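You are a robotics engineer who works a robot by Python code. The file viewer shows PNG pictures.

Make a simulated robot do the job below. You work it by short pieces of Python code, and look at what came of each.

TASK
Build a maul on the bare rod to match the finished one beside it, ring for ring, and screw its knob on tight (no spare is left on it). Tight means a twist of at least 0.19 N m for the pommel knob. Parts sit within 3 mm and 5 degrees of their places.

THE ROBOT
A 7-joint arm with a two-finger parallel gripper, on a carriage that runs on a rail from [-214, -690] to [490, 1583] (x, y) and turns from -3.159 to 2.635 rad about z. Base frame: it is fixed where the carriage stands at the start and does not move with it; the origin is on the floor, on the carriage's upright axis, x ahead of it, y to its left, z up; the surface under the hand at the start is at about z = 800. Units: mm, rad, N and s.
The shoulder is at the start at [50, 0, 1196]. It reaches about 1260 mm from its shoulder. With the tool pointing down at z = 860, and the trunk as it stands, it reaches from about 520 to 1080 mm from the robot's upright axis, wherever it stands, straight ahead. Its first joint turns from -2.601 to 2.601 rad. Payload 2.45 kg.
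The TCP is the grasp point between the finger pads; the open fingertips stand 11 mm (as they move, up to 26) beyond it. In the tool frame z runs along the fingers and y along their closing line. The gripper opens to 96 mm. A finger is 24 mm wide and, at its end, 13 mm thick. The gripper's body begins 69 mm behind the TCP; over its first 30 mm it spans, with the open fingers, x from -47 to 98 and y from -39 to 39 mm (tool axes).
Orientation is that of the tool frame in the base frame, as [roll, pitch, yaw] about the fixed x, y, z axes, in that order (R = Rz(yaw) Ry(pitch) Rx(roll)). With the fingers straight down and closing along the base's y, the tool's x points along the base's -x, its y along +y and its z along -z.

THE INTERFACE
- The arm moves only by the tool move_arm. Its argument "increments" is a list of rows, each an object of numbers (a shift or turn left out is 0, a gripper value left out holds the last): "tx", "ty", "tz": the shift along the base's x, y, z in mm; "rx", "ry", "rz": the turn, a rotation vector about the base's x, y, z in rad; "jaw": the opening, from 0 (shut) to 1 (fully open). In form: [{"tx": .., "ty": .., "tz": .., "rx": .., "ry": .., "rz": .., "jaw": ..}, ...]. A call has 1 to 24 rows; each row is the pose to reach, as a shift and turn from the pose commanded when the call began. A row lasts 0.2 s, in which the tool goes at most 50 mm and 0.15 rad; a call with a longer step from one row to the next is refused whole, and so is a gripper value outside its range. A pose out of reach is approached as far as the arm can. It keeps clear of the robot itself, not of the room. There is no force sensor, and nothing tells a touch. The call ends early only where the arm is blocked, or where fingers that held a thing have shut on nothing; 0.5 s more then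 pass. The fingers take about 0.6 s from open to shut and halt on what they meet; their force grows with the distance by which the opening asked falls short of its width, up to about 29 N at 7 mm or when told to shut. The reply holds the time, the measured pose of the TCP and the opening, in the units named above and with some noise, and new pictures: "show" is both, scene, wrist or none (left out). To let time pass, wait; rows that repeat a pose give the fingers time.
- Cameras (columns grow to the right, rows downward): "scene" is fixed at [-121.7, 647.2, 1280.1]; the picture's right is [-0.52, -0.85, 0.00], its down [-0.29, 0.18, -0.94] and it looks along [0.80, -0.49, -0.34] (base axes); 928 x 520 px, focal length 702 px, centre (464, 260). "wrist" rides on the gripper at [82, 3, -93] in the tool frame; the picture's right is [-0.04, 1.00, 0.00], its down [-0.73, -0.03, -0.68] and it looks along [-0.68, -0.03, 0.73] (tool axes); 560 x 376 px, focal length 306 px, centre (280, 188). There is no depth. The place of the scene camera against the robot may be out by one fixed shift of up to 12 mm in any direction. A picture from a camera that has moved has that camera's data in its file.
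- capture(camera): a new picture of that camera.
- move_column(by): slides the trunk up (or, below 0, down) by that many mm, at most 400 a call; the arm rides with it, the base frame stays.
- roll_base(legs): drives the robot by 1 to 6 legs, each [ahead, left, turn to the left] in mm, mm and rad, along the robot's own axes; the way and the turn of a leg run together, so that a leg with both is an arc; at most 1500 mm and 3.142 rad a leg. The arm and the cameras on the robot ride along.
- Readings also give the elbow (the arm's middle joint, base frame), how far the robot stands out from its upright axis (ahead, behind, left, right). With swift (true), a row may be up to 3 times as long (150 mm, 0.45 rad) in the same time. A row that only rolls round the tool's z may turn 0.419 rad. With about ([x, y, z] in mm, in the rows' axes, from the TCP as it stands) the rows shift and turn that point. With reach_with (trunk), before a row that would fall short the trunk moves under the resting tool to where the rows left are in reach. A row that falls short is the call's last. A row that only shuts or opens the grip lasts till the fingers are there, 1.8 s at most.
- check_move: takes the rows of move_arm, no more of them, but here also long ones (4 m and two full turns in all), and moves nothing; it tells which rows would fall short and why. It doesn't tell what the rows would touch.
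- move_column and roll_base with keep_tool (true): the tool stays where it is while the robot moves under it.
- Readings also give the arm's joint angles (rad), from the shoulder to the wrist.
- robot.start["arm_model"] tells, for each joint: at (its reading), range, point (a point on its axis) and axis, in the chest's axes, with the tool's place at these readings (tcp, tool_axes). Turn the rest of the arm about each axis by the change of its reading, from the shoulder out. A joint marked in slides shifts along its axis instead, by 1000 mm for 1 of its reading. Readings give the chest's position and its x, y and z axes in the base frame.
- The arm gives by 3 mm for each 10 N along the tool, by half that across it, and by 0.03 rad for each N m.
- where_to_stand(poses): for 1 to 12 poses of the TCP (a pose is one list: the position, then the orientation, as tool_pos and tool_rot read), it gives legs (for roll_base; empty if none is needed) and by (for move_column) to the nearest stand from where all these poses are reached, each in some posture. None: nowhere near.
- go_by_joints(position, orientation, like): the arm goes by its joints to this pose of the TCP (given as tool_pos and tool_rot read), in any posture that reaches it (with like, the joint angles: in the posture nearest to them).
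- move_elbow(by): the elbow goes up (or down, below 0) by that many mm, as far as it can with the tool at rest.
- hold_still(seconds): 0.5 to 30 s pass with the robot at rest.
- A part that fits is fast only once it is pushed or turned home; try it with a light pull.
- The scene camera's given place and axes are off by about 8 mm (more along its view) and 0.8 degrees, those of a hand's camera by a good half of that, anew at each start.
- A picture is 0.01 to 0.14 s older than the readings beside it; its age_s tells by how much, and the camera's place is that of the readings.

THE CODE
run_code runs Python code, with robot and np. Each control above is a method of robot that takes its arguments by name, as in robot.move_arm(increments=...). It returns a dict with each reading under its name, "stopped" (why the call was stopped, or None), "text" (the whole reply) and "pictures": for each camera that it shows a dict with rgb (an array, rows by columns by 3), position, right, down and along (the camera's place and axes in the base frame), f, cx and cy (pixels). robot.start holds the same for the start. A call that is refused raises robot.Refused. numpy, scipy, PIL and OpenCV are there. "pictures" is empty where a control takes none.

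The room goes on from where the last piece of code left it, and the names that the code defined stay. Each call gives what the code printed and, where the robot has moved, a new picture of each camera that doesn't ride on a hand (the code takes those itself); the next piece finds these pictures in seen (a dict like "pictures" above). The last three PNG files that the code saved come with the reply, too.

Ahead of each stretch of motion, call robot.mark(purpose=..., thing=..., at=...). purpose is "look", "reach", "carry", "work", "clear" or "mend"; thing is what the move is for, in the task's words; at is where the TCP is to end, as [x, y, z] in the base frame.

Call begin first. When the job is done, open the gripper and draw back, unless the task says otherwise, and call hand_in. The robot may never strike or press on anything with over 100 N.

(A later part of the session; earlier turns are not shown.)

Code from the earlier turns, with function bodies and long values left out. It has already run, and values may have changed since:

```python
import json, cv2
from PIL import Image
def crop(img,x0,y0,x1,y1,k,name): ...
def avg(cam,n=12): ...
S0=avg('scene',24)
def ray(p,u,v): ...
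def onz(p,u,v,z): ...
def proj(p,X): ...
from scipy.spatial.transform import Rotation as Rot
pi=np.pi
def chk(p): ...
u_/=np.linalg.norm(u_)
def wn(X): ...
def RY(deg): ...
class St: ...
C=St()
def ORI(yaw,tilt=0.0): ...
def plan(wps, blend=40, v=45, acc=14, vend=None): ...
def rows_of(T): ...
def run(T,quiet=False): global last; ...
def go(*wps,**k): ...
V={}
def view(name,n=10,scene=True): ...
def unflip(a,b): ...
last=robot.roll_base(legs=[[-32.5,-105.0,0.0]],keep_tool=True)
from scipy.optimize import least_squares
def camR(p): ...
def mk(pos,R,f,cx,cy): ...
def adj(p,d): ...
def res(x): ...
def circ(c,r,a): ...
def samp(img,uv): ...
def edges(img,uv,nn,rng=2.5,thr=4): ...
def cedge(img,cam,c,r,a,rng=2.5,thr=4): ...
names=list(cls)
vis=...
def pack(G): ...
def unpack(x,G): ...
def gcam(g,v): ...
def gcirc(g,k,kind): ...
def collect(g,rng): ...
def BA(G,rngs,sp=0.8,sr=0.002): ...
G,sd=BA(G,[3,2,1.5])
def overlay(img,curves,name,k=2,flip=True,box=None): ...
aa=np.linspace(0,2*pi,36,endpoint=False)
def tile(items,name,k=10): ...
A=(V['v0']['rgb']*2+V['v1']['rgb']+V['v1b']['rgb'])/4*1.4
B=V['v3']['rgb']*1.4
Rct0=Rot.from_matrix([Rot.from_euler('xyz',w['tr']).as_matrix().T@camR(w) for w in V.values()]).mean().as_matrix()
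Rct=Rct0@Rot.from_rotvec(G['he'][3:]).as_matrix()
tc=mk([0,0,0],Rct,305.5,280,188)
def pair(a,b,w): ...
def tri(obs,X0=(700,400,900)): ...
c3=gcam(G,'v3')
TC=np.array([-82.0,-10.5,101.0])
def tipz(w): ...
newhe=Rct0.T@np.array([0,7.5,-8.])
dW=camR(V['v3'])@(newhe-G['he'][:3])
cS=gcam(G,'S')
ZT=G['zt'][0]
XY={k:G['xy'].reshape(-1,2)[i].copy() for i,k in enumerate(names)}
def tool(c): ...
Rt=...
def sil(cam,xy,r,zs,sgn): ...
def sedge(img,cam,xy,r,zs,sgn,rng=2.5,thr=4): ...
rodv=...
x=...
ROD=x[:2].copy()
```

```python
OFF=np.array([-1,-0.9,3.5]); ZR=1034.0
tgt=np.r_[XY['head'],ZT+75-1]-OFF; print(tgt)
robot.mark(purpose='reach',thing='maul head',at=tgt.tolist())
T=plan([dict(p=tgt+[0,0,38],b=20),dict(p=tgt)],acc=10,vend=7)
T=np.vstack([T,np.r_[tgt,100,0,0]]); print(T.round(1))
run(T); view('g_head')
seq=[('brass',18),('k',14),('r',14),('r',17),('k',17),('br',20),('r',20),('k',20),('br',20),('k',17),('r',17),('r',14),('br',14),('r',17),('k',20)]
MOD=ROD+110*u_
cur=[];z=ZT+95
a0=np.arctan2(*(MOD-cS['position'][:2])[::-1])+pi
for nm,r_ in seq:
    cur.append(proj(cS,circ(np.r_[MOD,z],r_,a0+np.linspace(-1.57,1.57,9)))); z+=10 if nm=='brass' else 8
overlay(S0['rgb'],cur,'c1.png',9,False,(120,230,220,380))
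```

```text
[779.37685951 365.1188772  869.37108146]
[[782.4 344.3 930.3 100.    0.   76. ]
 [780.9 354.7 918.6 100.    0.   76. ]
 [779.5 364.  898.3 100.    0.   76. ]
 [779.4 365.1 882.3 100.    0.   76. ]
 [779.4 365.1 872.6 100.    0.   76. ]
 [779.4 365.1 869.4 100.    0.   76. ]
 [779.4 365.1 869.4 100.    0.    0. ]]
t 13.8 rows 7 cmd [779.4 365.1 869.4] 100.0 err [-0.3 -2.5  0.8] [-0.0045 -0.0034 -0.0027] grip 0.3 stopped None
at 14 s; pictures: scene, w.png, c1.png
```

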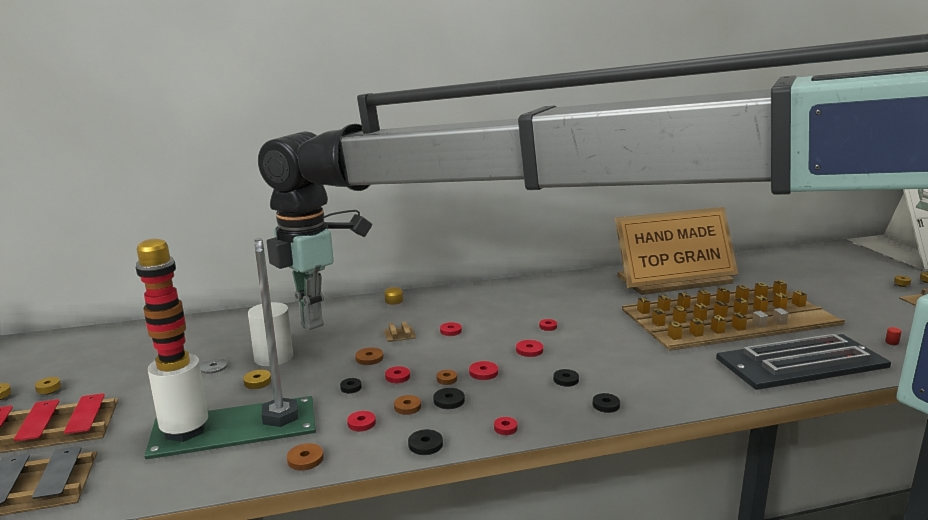

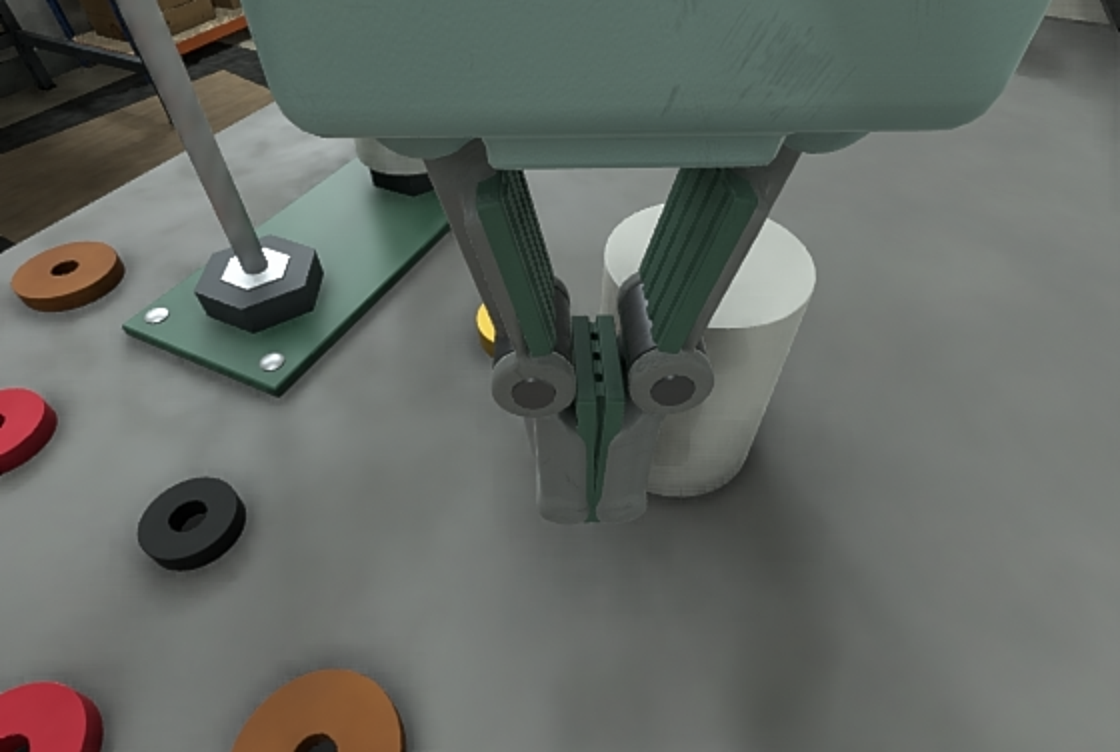

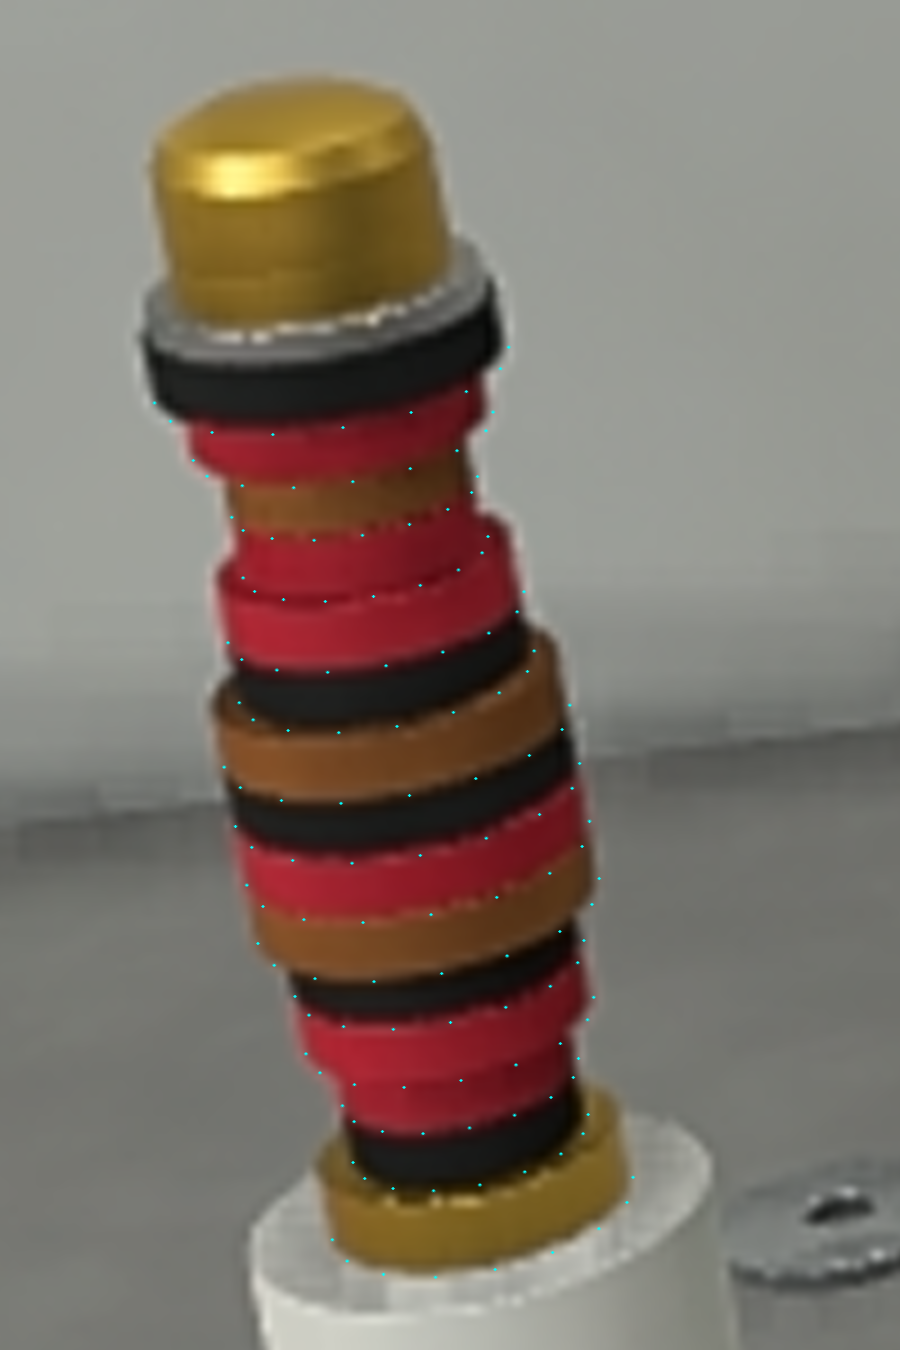

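```python
w=V['g_head']; c=adj(w,G['he']); p,Rt=tool(c); print(p.round(1),(p-C.p).round(1),XY['head'],Rt.T@(np.r_[XY['head'],ZT+75]-p)); print(last['text'])
hn=onz(cS,267.5,311.5,ZT+75); print(hn, onz(c,*unflip(710,263),ZT+75))
overlay(w['rgb'],[proj(c,circ(np.r_[XY['head'],z],27.5,aa)) for z in(ZT,ZT+50,ZT+75)]+[proj(c,circ(*gcirc(G,k,'top'),aa)) for k in('kC','brA','brD','brass')],'c1.png',3)
S1=avg('scene',8)
tile([(S1['rgb'],(230,230,350,400)),(S0['rgb'],(230,230,350,400))],'c2.png',7)
```

```text
[779.4 362.9 870.4] [ 0.  -2.2  1.1] [778.37685951 364.2188772 ] [-1.42945502  0.76616672 -3.44172728]
t: 13.8
tool_pos: [779.1, 362.6, 870.2]
tool_rot: [-3.139, -0.005, -1.399]
grip_width: 0.3
joint angles: [-0.55, 1.449, 0.22, 0.22, -0.007, -1.45, -1.189]
elbow: [693.9, 309.7, 1102.2]
joints allow a turn about the tool's z of: [4.189, -1.745]
trunk travel left (down, up): [-701.0, 9.0]
robot x, y, heading: [-33.6, -101.6, 0.002]
stands out: [864.0, 361.0, 1924.0, 822.0]
chest position: [-32.8, -104.0, 1195.5]
chest axes: [[1.0, 0.0015, 0.0], [-0.0015, 1.0, 0.0], [0.0, 0.0, 1.0]]
[799.94465091 419.72479798 873.87108146] [805.00802011 414.55902881 873.87108146]
at 14 s; pictures: c1.png, c2.png
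```

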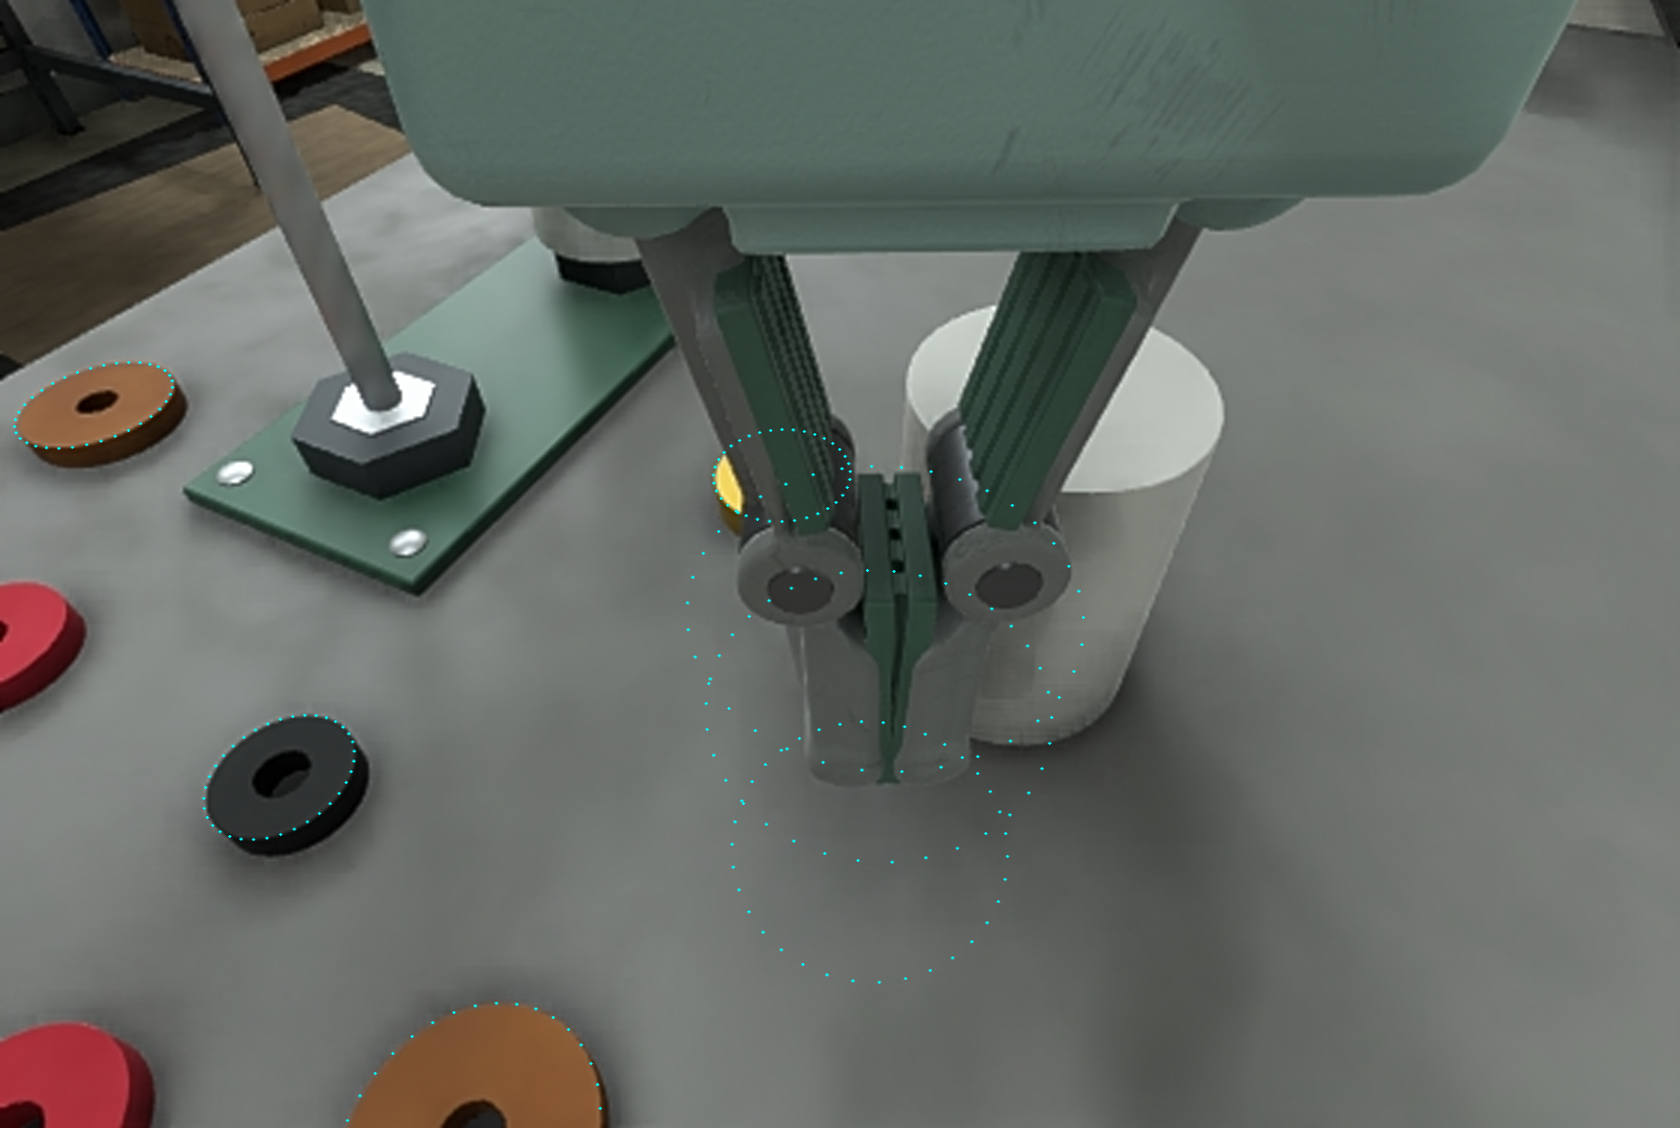

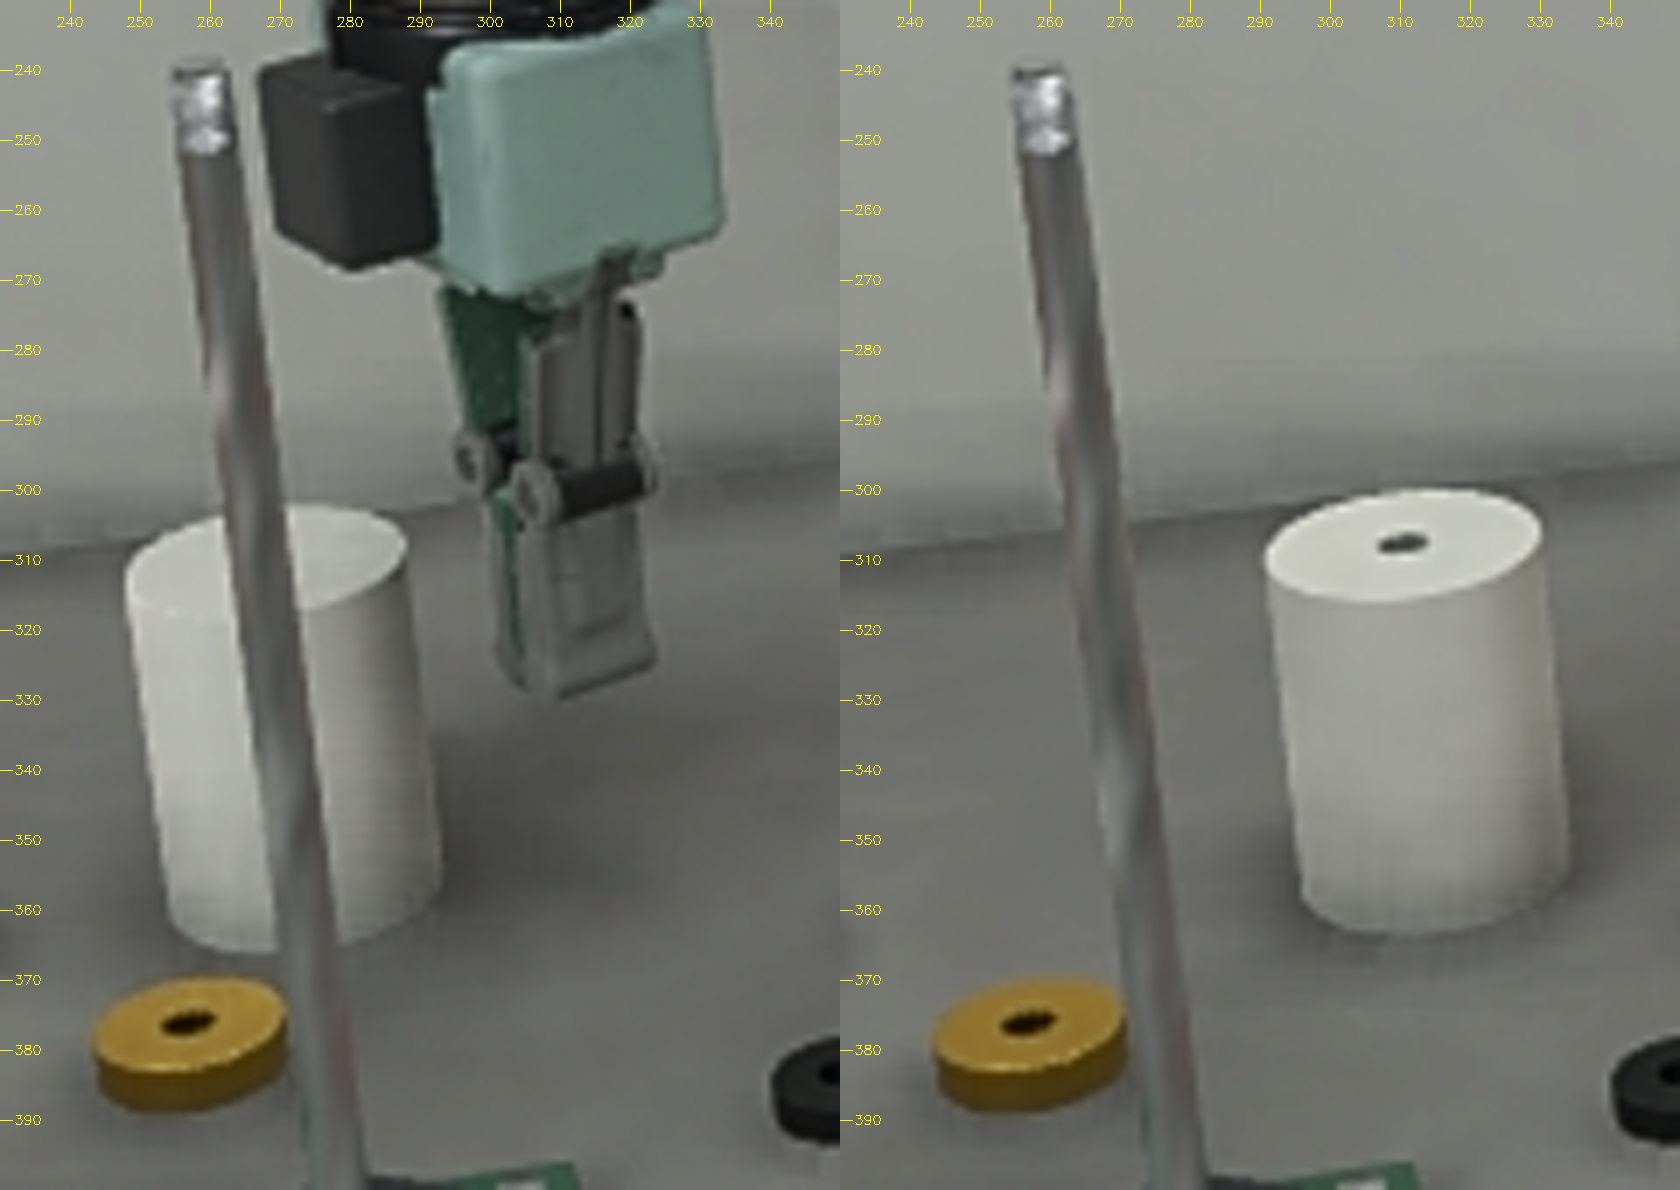

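```python
def fitcyl(views,c0,r,h,rngs=(4,2.5,1.5),freez=False,rh=None,sides=False,verbose=True):
    # c0 = centre of top face
    x=np.array(c0,float)
    for rng in rngs:
        E=[]
        for img,cam in views:
            a0=np.arctan2(*(x-cam['position'])[1::-1])
            E.append((cam,0,r)+cedge(img,cam,x,r,a0+np.linspace(-pi,pi,72,endpoint=False),rng))
            E.append((cam,-h,r)+cedge(img,cam,x-[0,0,h],r,a0+pi+np.linspace(-1.3,1.3,30),rng))
            if rh and cam['f']<400: E.append((cam,0,rh)+cedge(img,cam,x,rh,np.linspace(-pi,pi,48,endpoint=False),rng))
        def f(y):
            X=np.r_[y[:2],y[2] if freez else c0[2]]
            return np.concatenate([((proj(cam,circ(X+[0,0,dz],rr,a))-e)*nn).sum(1) for cam,dz,rr,a,e,nn in E]+[[(y[2]-c0[2])*1e-3]])
        so=least_squares(f,x,loss='cauchy',f_scale=rng/5); x=np.r_[so.x[:2],so.x[2] if freez else c0[2]]
    if verbose: print('fit',x.round(2),len(so.fun),np.median(np.abs(so.fun)).round(2))
    return x
hn=fitcyl([(w['rgb'],c),(S1['rgb'],cS)],[804,417,ZT+75],27.5,75,(6,4,2.5,1.5))
OFF=np.array([0,-2.0,1.2])
tgt=np.r_[hn[:2],ZT+75-10]-OFF
robot.mark(purpose='mend',thing='maul head',at=tgt.tolist())
T=plan([dict(p=C.p+[0,0,46],w=20,b=12),dict(p=tgt+[0,0,56],w=78,b=15),dict(p=tgt+[0,0,38],w=78)],v=22,acc=10,vend=7); print(T.round())
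run(T); view('h2');
```

```text
fit [804.66 417.2  873.87] 152 0.2
[[779. 365. 876. 100.   0.   3.]
 [779. 365. 892. 100.   0.  10.]
 [780. 367. 912. 100.   0.  21.]
 [789. 385. 917. 100.   0.  41.]
 [797. 403. 918. 100.   0.  61.]
 [804. 417. 913. 100.   0.  76.]
 [805. 419. 904. 100.   0.  78.]
 [805. 419. 901. 100.   0.  78.]]
t 15.8 rows 8 cmd [804.7 419.2 900.7] 100.0 err [ 0.9 -2.   0.6] [-0.0043 -0.0044 -0.0027] grip 77.5 stopped None
at 16 s; pictures: scene, w.png
```

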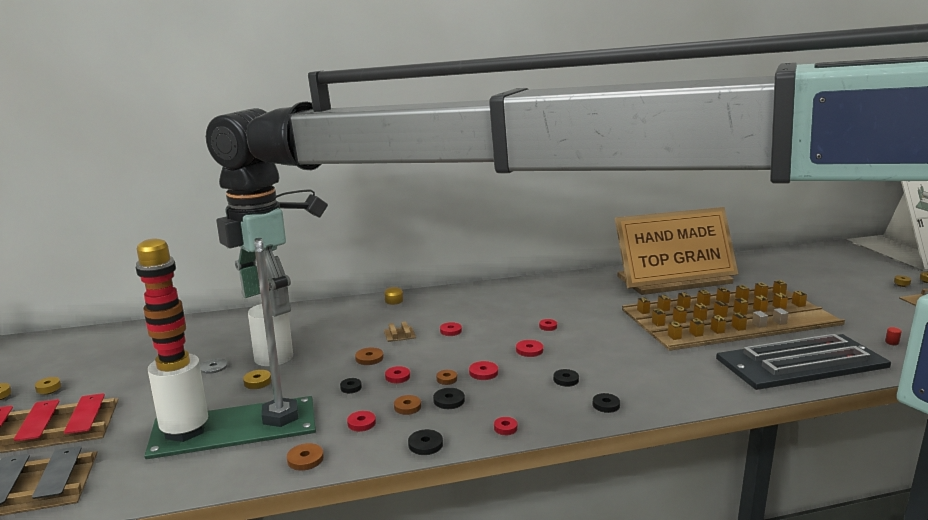

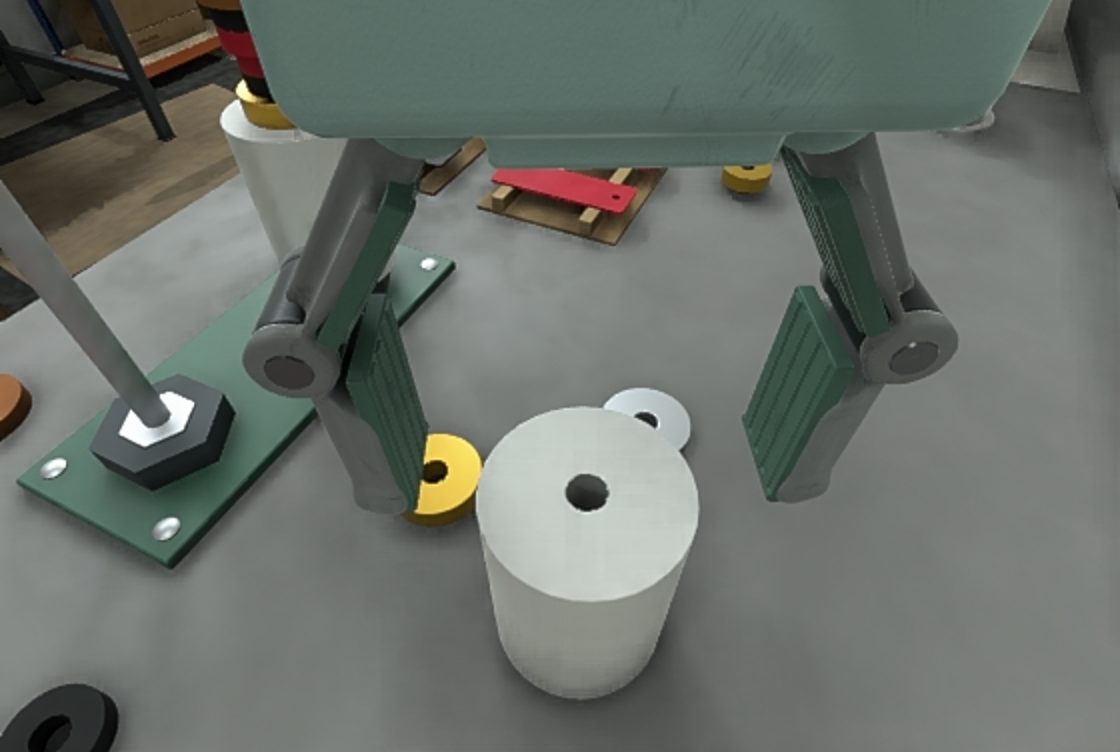

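```python
w=V['h2']; c=adj(w,G['he']); p,Rt=tool(c)
hn=fitcyl([(w['rgb'],c)],hn,27.5,75,freez=True,rh=5.3); print(Rt.T@(hn-p),p-C.p)
tgt=C.p+np.r_[hn[:2],hn[2]-10]-p
robot.mark(purpose='mend',thing='maul head',at=tgt.tolist())
T=plan([dict(p=tgt,w=62)],v=18,acc=10,vend=6)
run(T); w=view('h3'); c=adj(w,G['he']); p,Rt=tool(c)
hn=fitcyl([(w['rgb'],c)],hn,27.5,75,freez=True,rh=5.3); print(Rt.T@(hn-p),p-C.p)
crop(w['rgb'][::-1,::-1],0,0,560,376,2,'c1.png')
if np.abs((Rt.T@(hn-p))[:2]).max()<2:
    run(np.array([np.r_[tgt,100,0,57],np.r_[tgt,100,0,52]])); w=view('h4'); c=adj(w,G['he']); p,Rt=tool(c)
    hn=fitcyl([(w['rgb'],c)],hn,27.5,75,freez=True,rh=5.3); print(Rt.T@(hn-p),p-C.p)
```

```text
fit [804.64 417.5  873.66] 150 0.11
[ 0.67754389  0.24929456 30.06933553] [-0.03169314 -0.79527948  3.05137066]
t 17.3 rows 5 cmd [804.7 418.3 860.6] 100.0 err [ 0.  -1.  -0.6] [-0.0043 -0.0044 -0.0027] grip 62.4 stopped None
fit [804.53 416.58 873.35] 151 0.19
[  0.31387798  -0.22929891 -11.2367862 ] [-0.38776442 -1.52484355  1.50187056]
t 18.0 rows 2 cmd [804.7 418.3 860.6] 100.0 err [ 0.1 -0.9 -0.7] [-0.0043 -0.0044 -0.0027] grip 54.7 stopped None
fit [804.44 416.57 873.46] 150 0.18
[  0.31118908  -0.10350361 -11.34488108] [-0.35080492 -1.5123784   1.50839273]
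at 18 s; pictures: scene, c1.png, w.png
```

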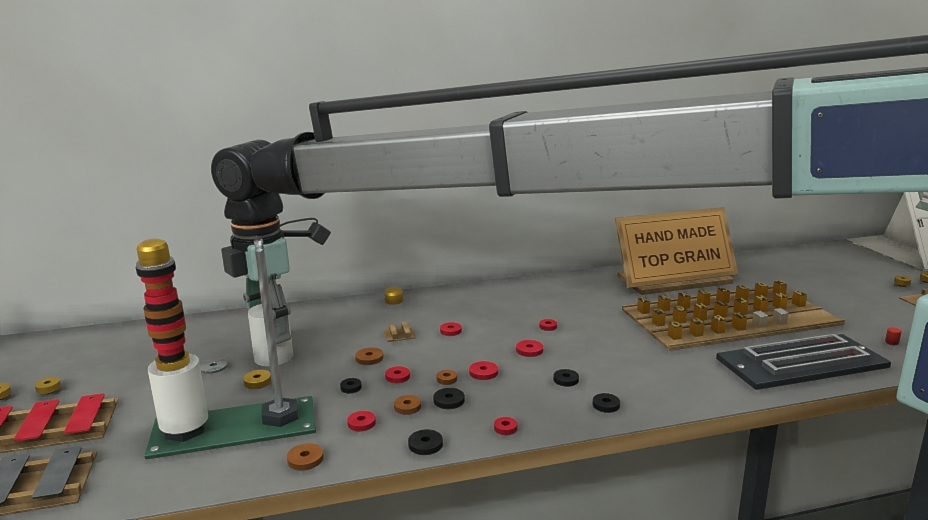

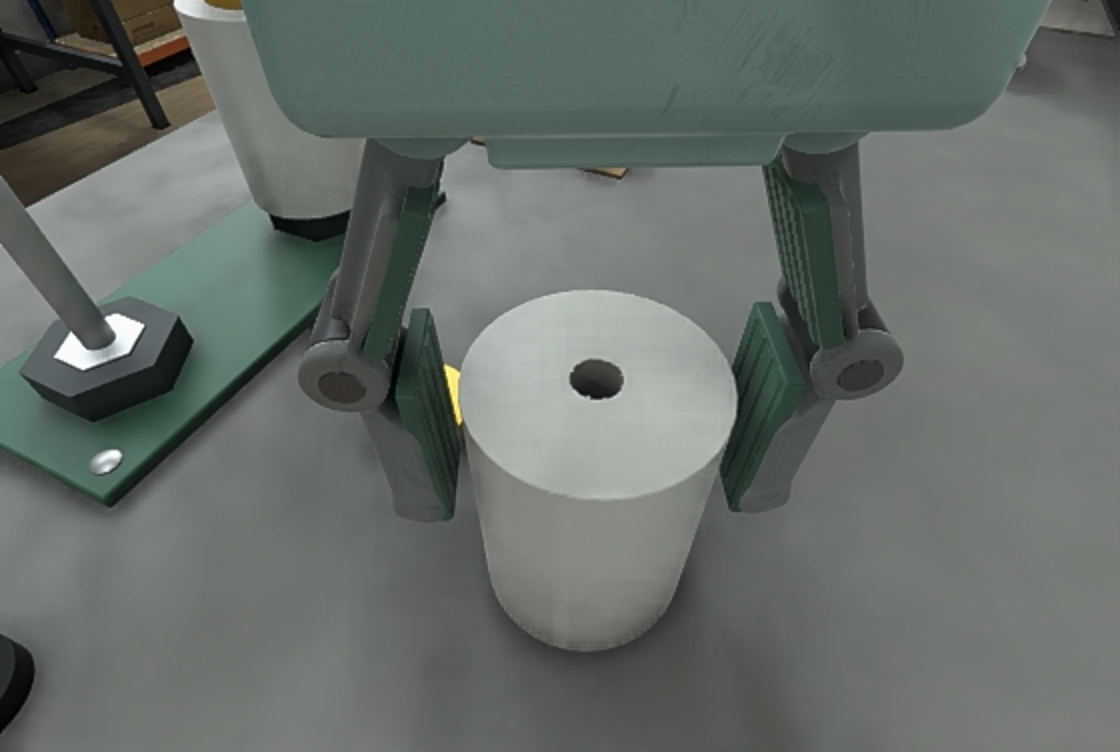

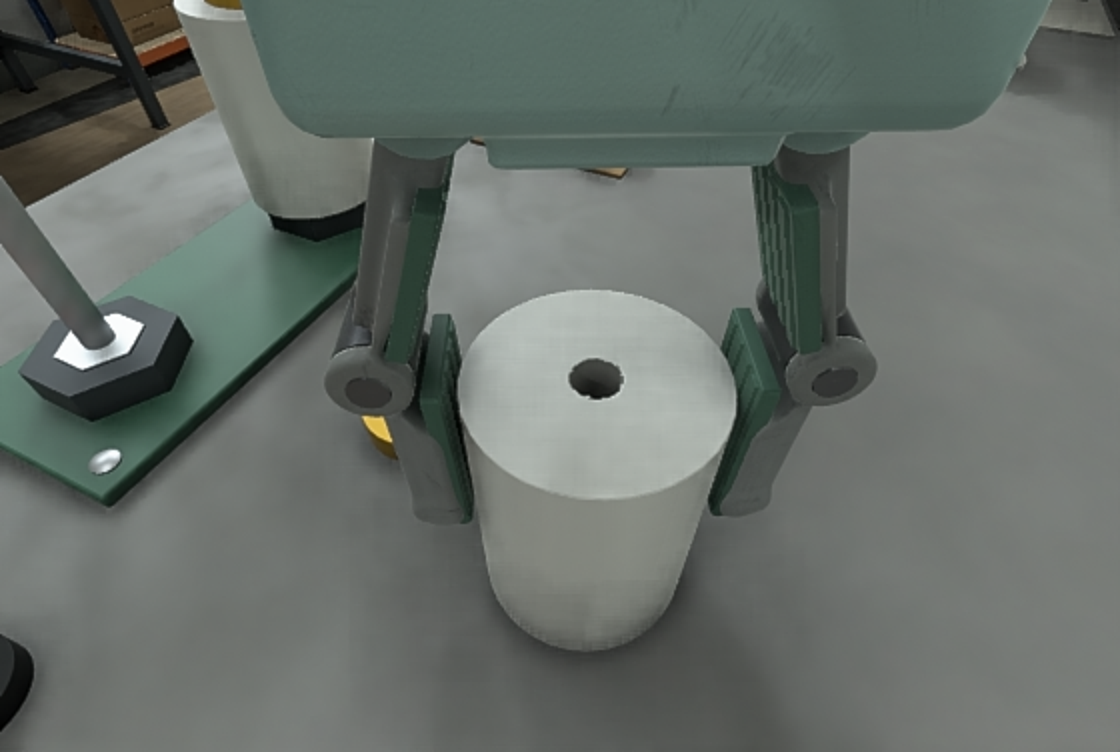

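```python
robot.mark(purpose='carry',thing='maul head',at=[ROD[0],ROD[1],ZR+72])
go(dict(p=C.p+[0,0,30]),v=20,acc=8)
def inhand(w,X0,r,h,rh):
    c=adj(w,G['he']); p,Rt=tool(c); X=fitcyl([(w['rgb'],c)],p+Rt@np.array(X0,float),r,h,freez=True,rh=rh); return Rt.T@(X-p)
w=view('h5'); print(inhand(w,[0.3,-.1,-11.3],27.5,75,5.3))
```

```text
t 19.2 rows 4 cmd [804.7 418.3 890.6] 100.0 err [ 0.7 -0.8  0.5] [-0.0043 -0.0044 -0.0027] grip 54.7 stopped None
fit [805.14 416.34 904.16] 150 0.23
[  0.4008253   -0.10503002 -11.39289377]
at 19 s; pictures: scene, w.png
```

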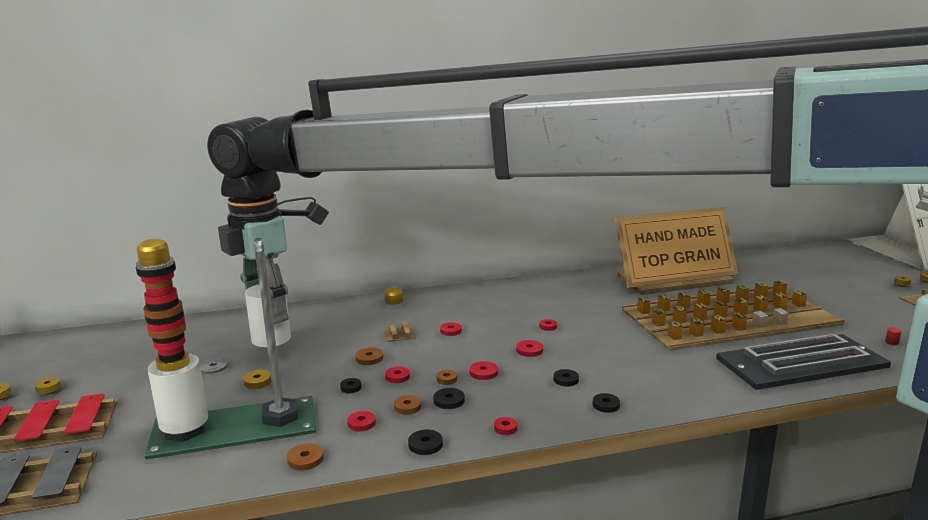

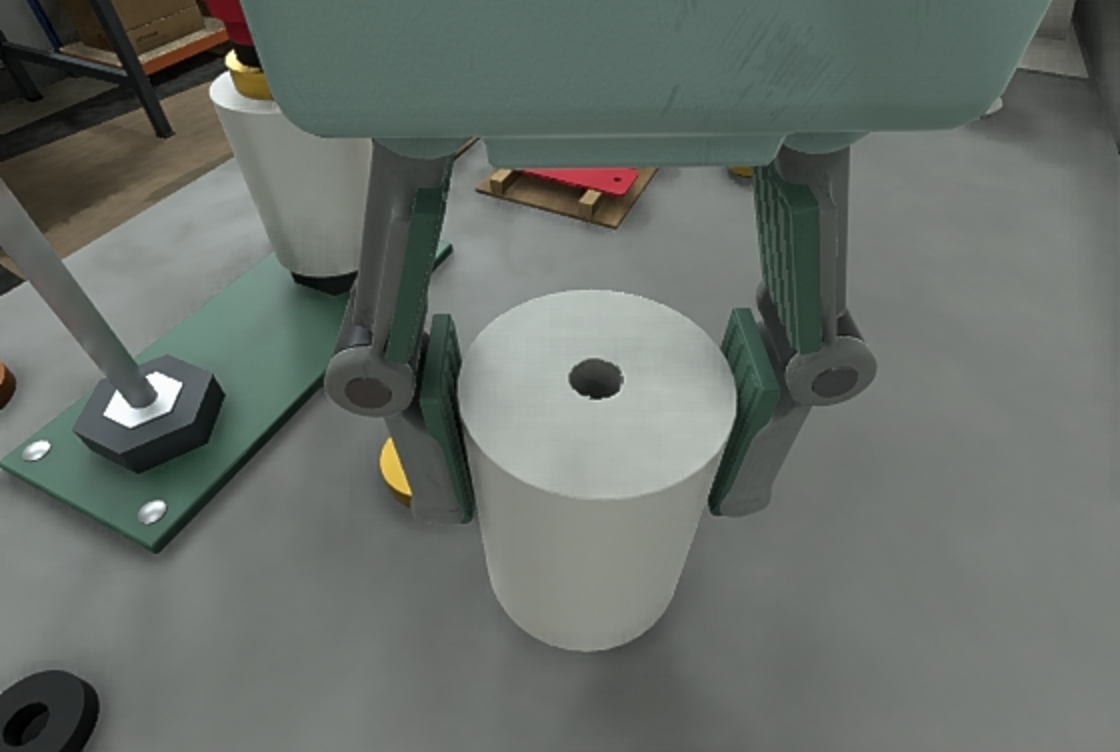

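```python
robot.mark(purpose='carry',thing='maul head',at=[ROD[0],ROD[1],ZR+72])
go(dict(p=[765,435,1112],b=70),dict(p=[ROD[0]+42,ROD[1]-3,1110]),v=40,acc=12)
w=view('h6',16); print(inhand(w,[0.3,-.1,-11.3],27.5,75,5.3))
c=adj(w,G['he']); print(proj(c,np.r_[ROD,ZR]))
```

```text
t 21.8 rows 11 cmd [ 677.1  458.9 1110. ] 100.0 err [ 1.2 -0.9  0.3] [-0.0063 -0.0047 -0.0027] grip 54.7 stopped None
fit [ 677.44  457.48 1122.35] 150 0.18
[  0.37410277  -0.12055745 -11.39908438]
[335.07221831 105.22198415]
at 22 s; pictures: scene, w.png
```

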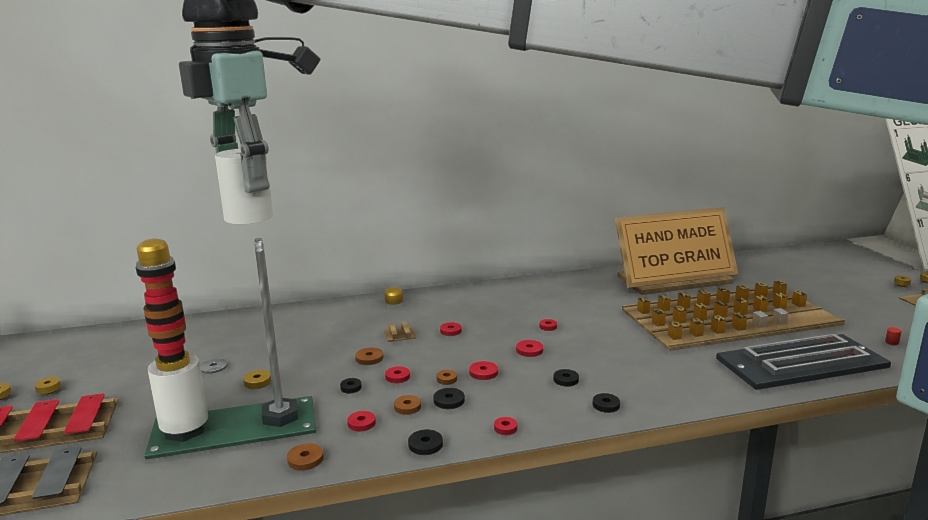

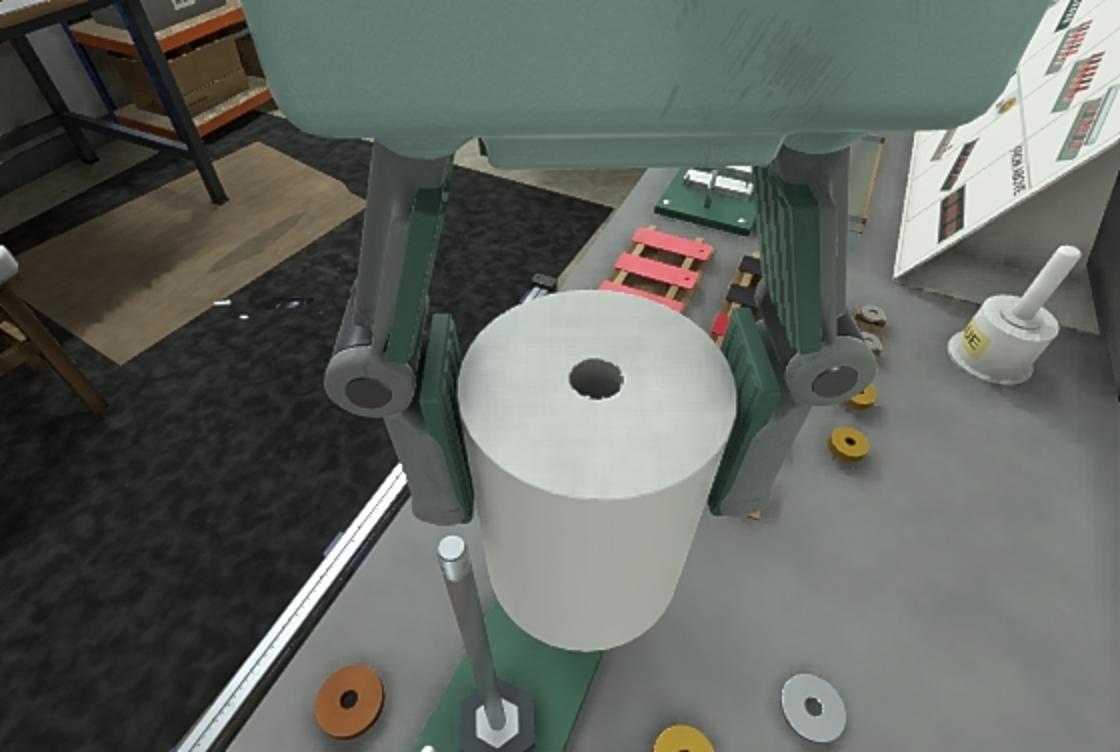

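```python
V['h6']['scene']=avg('scene',16)['rgb']
vis.update({'g_head':['kC','brA','brD','rC'],'h2':['kC'],'h6':['brA','brass']})
for v in vis:
    if 'washer' in vis[v]: vis[v].remove('washer')
    if v!='S' and 'd'+v not in G: G['d'+v]=np.zeros(6)
G['rod']=np.r_[ROD,5.0,ZR,4.0,0,0]; G['hh']=np.array([677.44,457.48,1122.35,0,0])
rodz={'S':(835,1015),'v2':(835,905),'v3':(865,945),'g_head':(835,905),'h2':(840,895),'h6':(870,1015)}
def vimg(v): return S0['rgb'] if v=='S' else V[v]['rgb']
def rsil(g,cam,zs,sg):
    P=sil(cam,g['rod'][:2],g['rod'][2],zs,sg); P[:,:2]+=(zs-1034)[:,None]*g['rod'][5:7]; return P
def hsh(g,P): P=P.copy(); P[:,:2]+=(P[:,2]-g['hh'][2])[:,None]*g['hh'][3:5]; return P
def BA2(G,rngs,sp=0.6,sr=0.0015):
    for rng in rngs:
        E=collect(G,rng)
        ER=[(v,sg)+sedge(vimg(v),gcam(G,v),G['rod'][:2],5,np.linspace(*z,40),sg,rng) for v,z in rodz.items() for sg in(1,-1)]
        c6=gcam(G,'h6'); cs=gcam(G,'S'); hh=G['hh'][:3]; im6=V['h6']['rgb']; ims=V['h6']['scene']
        ET=cedge(im6,c6,onz(c6,334,102.5,G['rod'][3]),G['rod'][4],aa,1.5)
        a6=np.arctan2(*(hh-c6['position'])[1::-1]); as_=np.arctan2(*(hh-cs['position'])[1::-1])
        EH=[('h6',0)+cedge(im6,c6,hh,27.5,np.linspace(0,2*pi,72),rng),('h6',-75)+cedge(im6,c6,hh-[0,0,75],27.5,a6+pi+np.linspace(-1.2,1.2,30),rng),('S',-75)+cedge(ims,cs,hh-[0,0,75],27.5,as_+pi+np.linspace(-1.3,1.3,30),rng)]
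        ES=[(1,)+sedge(ims,cs,hh[:2],27.5,hh[2]-np.linspace(5,70,30),1,rng),(-1,)+sedge(ims,cs,hh[:2],27.5,hh[2]-np.linspace(42,70,20),-1,rng)]
        def f(x,parts=False):
            g=unpack(x,G); cams={v:gcam(g,v) for v in vis}; out=[]
            for v,k,kind,a,e,nn in E:
                c,r=gcirc(g,k,kind); out.append((((proj(cams[v],circ(c,r,a))-e)*nn).sum(1)+g['eb'][(v=='S')+2*(k[0]=='k' or kind=='hole')]*(0 if k=='head' else 1))/0.25)
            o2=[((proj(cams[v],rsil(g,cams[v],z,sg))-e)*nn).sum(1)/.3 for v,sg,z,e,nn in ER]
            o2.append(((proj(cams['h6'],circ(g['rod'][[0,1,3]],g['rod'][4],ET[0]))-ET[1])*ET[2]).sum(1)/.25)
            o2+=[((proj(cams[v],hsh(g,circ(g['hh'][:3]+[0,0,dz],27.5,a)))-e)*nn).sum(1)/.25 for v,dz,a,e,nn in EH]
            o2+=[((proj(cams['S'],hsh(g,sil(cams['S'],g['hh'][:2],27.5,z,sg)))-e)*nn).sum(1)/.25 for sg,z,e,nn in ES]
            o2.append((proj(cams['S'],g['rod'][[0,1,3]])[1:]-239.6)/.3)
            if parts: return [(len(r),round(float(np.median(r))*.25,2)) for r in o2 if len(r)]
            out+=o2+[(g['he'][:3]-newhe)/.05,g['he'][3:]/.005,g['sd'][:3]/20,g['sd'][3:]/.02,g['eb']/.3,(g['rh']-5.3)/1,g['rod'][5:7]/.002,g['hh'][3:]/.01,(g['rad']-[14,17,20,18,19.5,27.5])/.05,(g['h']-[8,10,3,75])/.2,g['xy'].reshape(-1,2)[names.index('washer')]-XY['washer']]
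            for v in vis:
                if v!='S': out+=[g['d'+v][:3]/(sp if v!='v1' else 2),g['d'+v][3:]/sr]
            return np.concatenate(out)
        so=least_squares(f,pack(G),x_scale='jac',loss='soft_l1',f_scale=1.5,max_nfev=15); print(rng,f(so.x,True)); G=unpack(so.x,G)
    return G,unpack(np.sqrt(np.diag(np.linalg.pinv(so.jac.T@so.jac))),G)
G2,sd=BA2(G,[3,2,1.5])
for k in G2:
    if k!='xy': print(k,G2[k].round(4),sd[k].round(4))
tile([(V['h6']['rgb'],(310,70,360,120))],'c1.png',18)
```

```text
3 [(33, 0.36), (40, -0.13), (40, 0.04), (40, 0.05), (40, -0.06), (34, 0.04), (39, 0.02), (36, -0.07), (37, 0.08), (39, -0.0), (32, 0.01), (40, -0.12), (36, -0.01), (69, 0.14), (30, -0.26), (29, 0.93), (30, -0.48), (20, 0.65), (1, 2.02)]
2 [(35, 0.21), (40, -0.08), (40, 0.03), (40, 0.02), (40, -0.06), (36, -0.02), (38, -0.03), (36, -0.02), (38, 0.09), (38, -0.0), (30, 0.03), (39, -0.08), (36, 0.0), (70, 0.04), (30, -0.1), (28, 0.4), (30, -0.08), (19, 0.44), (1, 0.59)]
1.5 [(35, 0.07), (39, 0.04), (40, 0.02), (40, 0.05), (40, -0.09), (34, 0.01), (37, -0.04), (36, 0.03), (38, 0.04), (38, 0.03), (32, -0.03), (35, -0.02), (36, 0.01), (72, -0.01), (30, -0.05), (28, 0.02), (30, 0.02), (19, 0.19), (1, -0.66)]
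he [ 7.4901  5.2141 -6.0794  0.0018 -0.0004 -0.0037] [0.05   0.05   0.05   0.0008 0.0013 0.0014]
sd [-5.869   6.7575 -2.7032 -0.0011  0.0013  0.0216] [1.7073 0.4857 0.919  0.0004 0.0016 0.0006]
zt [798.1163] [0.3817]
rad [13.9826 16.9543 19.9553 18.0484 19.5    27.4805] [0.0233 0.0259 0.0264 0.0469 0.05   0.0375]
h [ 7.7889  9.9361  3.     75.1539] [0.0543 0.1029 0.2    0.1096]
rh [5.4619 5.3662 5.3    5.2183] [0.0231 0.0813 1.     0.0456]
eb [-0.1853 -0.1954 -0.213  -0.2211] [0.0188 0.0215 0.0217 0.0273]
dv1 [ 2.4453 -0.1917 -1.3107 -0.002   0.0004  0.0021] [0.6584 0.5239 0.4401 0.001  0.0009 0.0008]
dv1b [-0.1994 -0.5541 -0.0457 -0.0006 -0.0006  0.0005] [0.5348 0.4567 0.4071 0.0009 0.0009 0.0008]
dv2 [ 0.3021 -0.1011  0.1608  0.0008 -0.0007 -0.0005] [0.3798 0.4036 0.3039 0.001  0.0009 0.0007]
dv3 [-0.1812 -0.5629  0.1477  0.0011 -0.0003  0.0003] [0.2963 0.3428 0.2867 0.0008 0.0008 0.0007]
dg_head [ 0.1294  0.0705 -0.1158  0.0011 -0.0003 -0.0012] [0.305  0.3445 0.3133 0.0009 0.0008 0.0008]
dh2 [-0.2479  0.2006  0.2264  0.0005  0.0004  0.0005] [0.4168 0.4339 0.4085 0.0012 0.0013 0.0012]
dh6 [ 0.0255  1.5892 -0.2589 -0.0009  0.0012 -0.0019] [0.4081 0.4791 0.3258 0.0009 0.001  0.001 ]
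rod [ 635.3638  461.6686    5.0018 1033.805     4.034     0.0009   -0.0005] [0.4806 0.4677 0.0133 0.4214 0.029  0.001  0.0009]
hh [ 677.0794  458.6698 1123.437    -0.0015    0.0031] [0.4762 0.4531 0.3315 0.0009 0.0008]
at 22 s; pictures: c1.png
```

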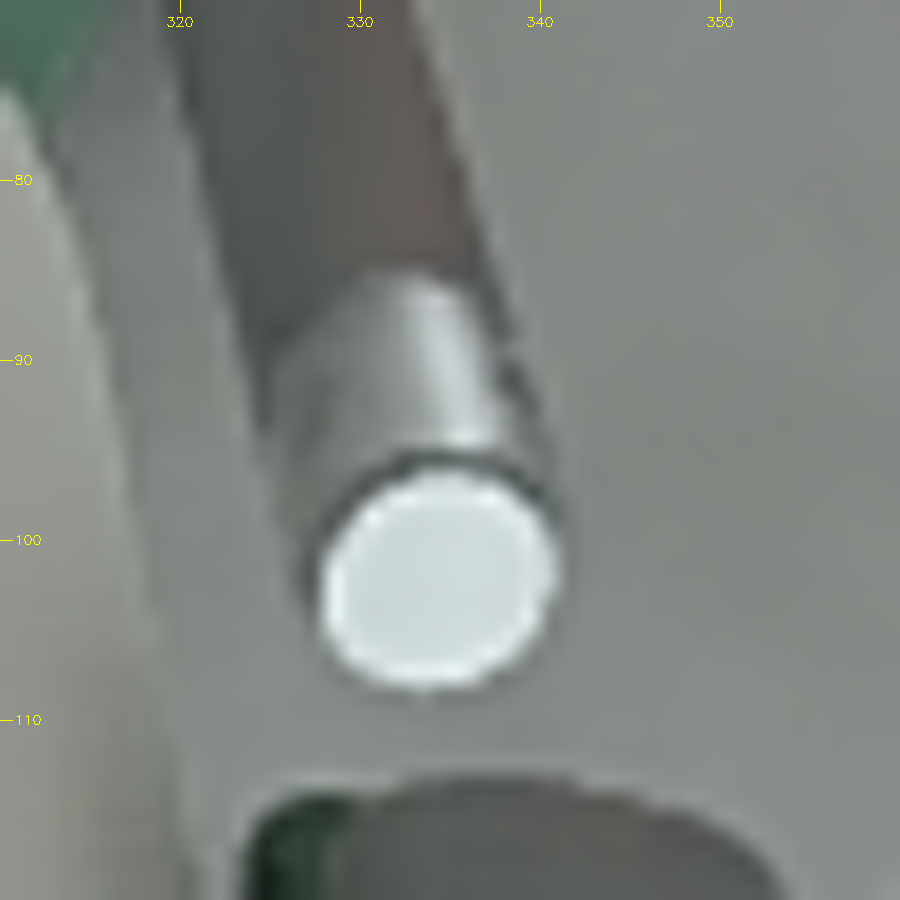

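```python
G=G2; cS=gcam(G,'S'); ROD=G['rod'][:2].copy(); ZR=G['rod'][3]; ZT=G['zt'][0]; XY={k:G['xy'].reshape(-1,2)[i].copy() for i,k in enumerate(names)}
Rct=Rct0@Rot.from_rotvec(G['he'][3:]).as_matrix()
tgt=C.p+[-41.83,3.23,-10]
robot.mark(purpose='carry',thing='maul head',at=[tgt[0],tgt[1],982])
go(dict(p=tgt+[0,0,7],b=8),dict(p=tgt),v=20,acc=9,vend=5)
w=view('h7',16); w['scene']=avg('scene',16)['rgb']
def relhead(w):
    x=np.r_[G['dh6'],0,0,0,0,0]; c=adj(w,G['he']+x[:6]); p,Rt=tool(c); x[6:9]=p+Rt@[0.37,-.12,-11.4]
    for rng in(3,2,1.5):
        c=adj(w,G['he']+x[:6]); hh=x[6:9]; im6=w['rgb']; ims=w['scene']
        a6=np.arctan2(*(hh-c['position'])[1::-1]); as_=np.arctan2(*(hh-cS['position'])[1::-1])
        ER=[(sg,)+sedge(im6,c,ROD,5,np.linspace(865,935,40),sg,rng) for sg in(1,-1)]
        cb,rb=gcirc(G,'brA','top'); EB=cedge(im6,c,cb,rb,np.arctan2(*(cb-c['position'])[1::-1])+np.linspace(-1.4,1.4,24),rng)
        EH=[(0,0)+cedge(im6,c,hh,27.5,np.linspace(0,2*pi,72),rng),(0,-75)+cedge(im6,c,hh-[0,0,75],27.5,a6+pi+np.linspace(-1.2,1.2,30),rng),(1,-75)+cedge(ims,cS,hh-[0,0,75],27.5,as_+pi+np.linspace(-1.3,1.3,30),rng)]
        ES=[(1,)+sedge(ims,cS,hh[:2],27.5,hh[2]-np.linspace(5,70,30),1,rng),(-1,)+sedge(ims,cS,hh[:2],27.5,hh[2]-np.linspace(42,70,30),-1,rng)]
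        def f(x,parts=False):
            cams=[adj(w,G['he']+x[:6]),cS]; g={'hh':x[6:]}
            o=[((proj(cams[0],rsil(G,cams[0],z,sg))-e)*nn).sum(1)/.3 for sg,z,e,nn in ER]
            o.append((((proj(cams[0],circ(cb,rb,EB[0]))-EB[1])*EB[2]).sum(1)-.18)/.3)
            o+=[((proj(cams[v],hsh(g,circ(x[6:9]+[0,0,dz],27.5,a)))-e)*nn).sum(1)/.25 for v,dz,a,e,nn in EH]
            o+=[((proj(cS,hsh(g,sil(cS,x[6:8],27.5,z,sg)))-e)*nn).sum(1)/.25 for sg,z,e,nn in ES]
            if parts: return [(len(r),round(float(np.median(r))*.25,2)) for r in o if len(r)]
            return np.concatenate(o+[(x[:3]-G['dh6'][:3]*.5)/.8,(x[3:6]-G['dh6'][3:])/.001,x[9:]/.01])
        x=least_squares(f,x,x_scale='jac',loss='soft_l1').x
    print(f(x,True),x.round(4)); return np.r_[x[6:8]-75*x[9:]-ROD,x[8]-75-ZR]
d=relhead(w); print(d)
```

```text
t 23.3 rows 6 cmd [ 635.3  462.1 1100. ] 100.0 err [ 0.8 -1.3  1.4] [-0.0043 -0.0044 -0.0027] grip 54.7 stopped None
[(24, 0.27), (17, 0.88), (24, 0.1), (72, -0.0), (30, -0.07), (26, -0.03), (30, 0.19), (23, 0.29)] [  -2.2625    1.0737    0.121    -0.0026    0.0017   -0.0013  635.7859  461.8944 1113.8325    0.0001    0.002 ]
[0.41217996 0.07821956 5.02752659]
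at 23 s; pictures: scene, w.png
```

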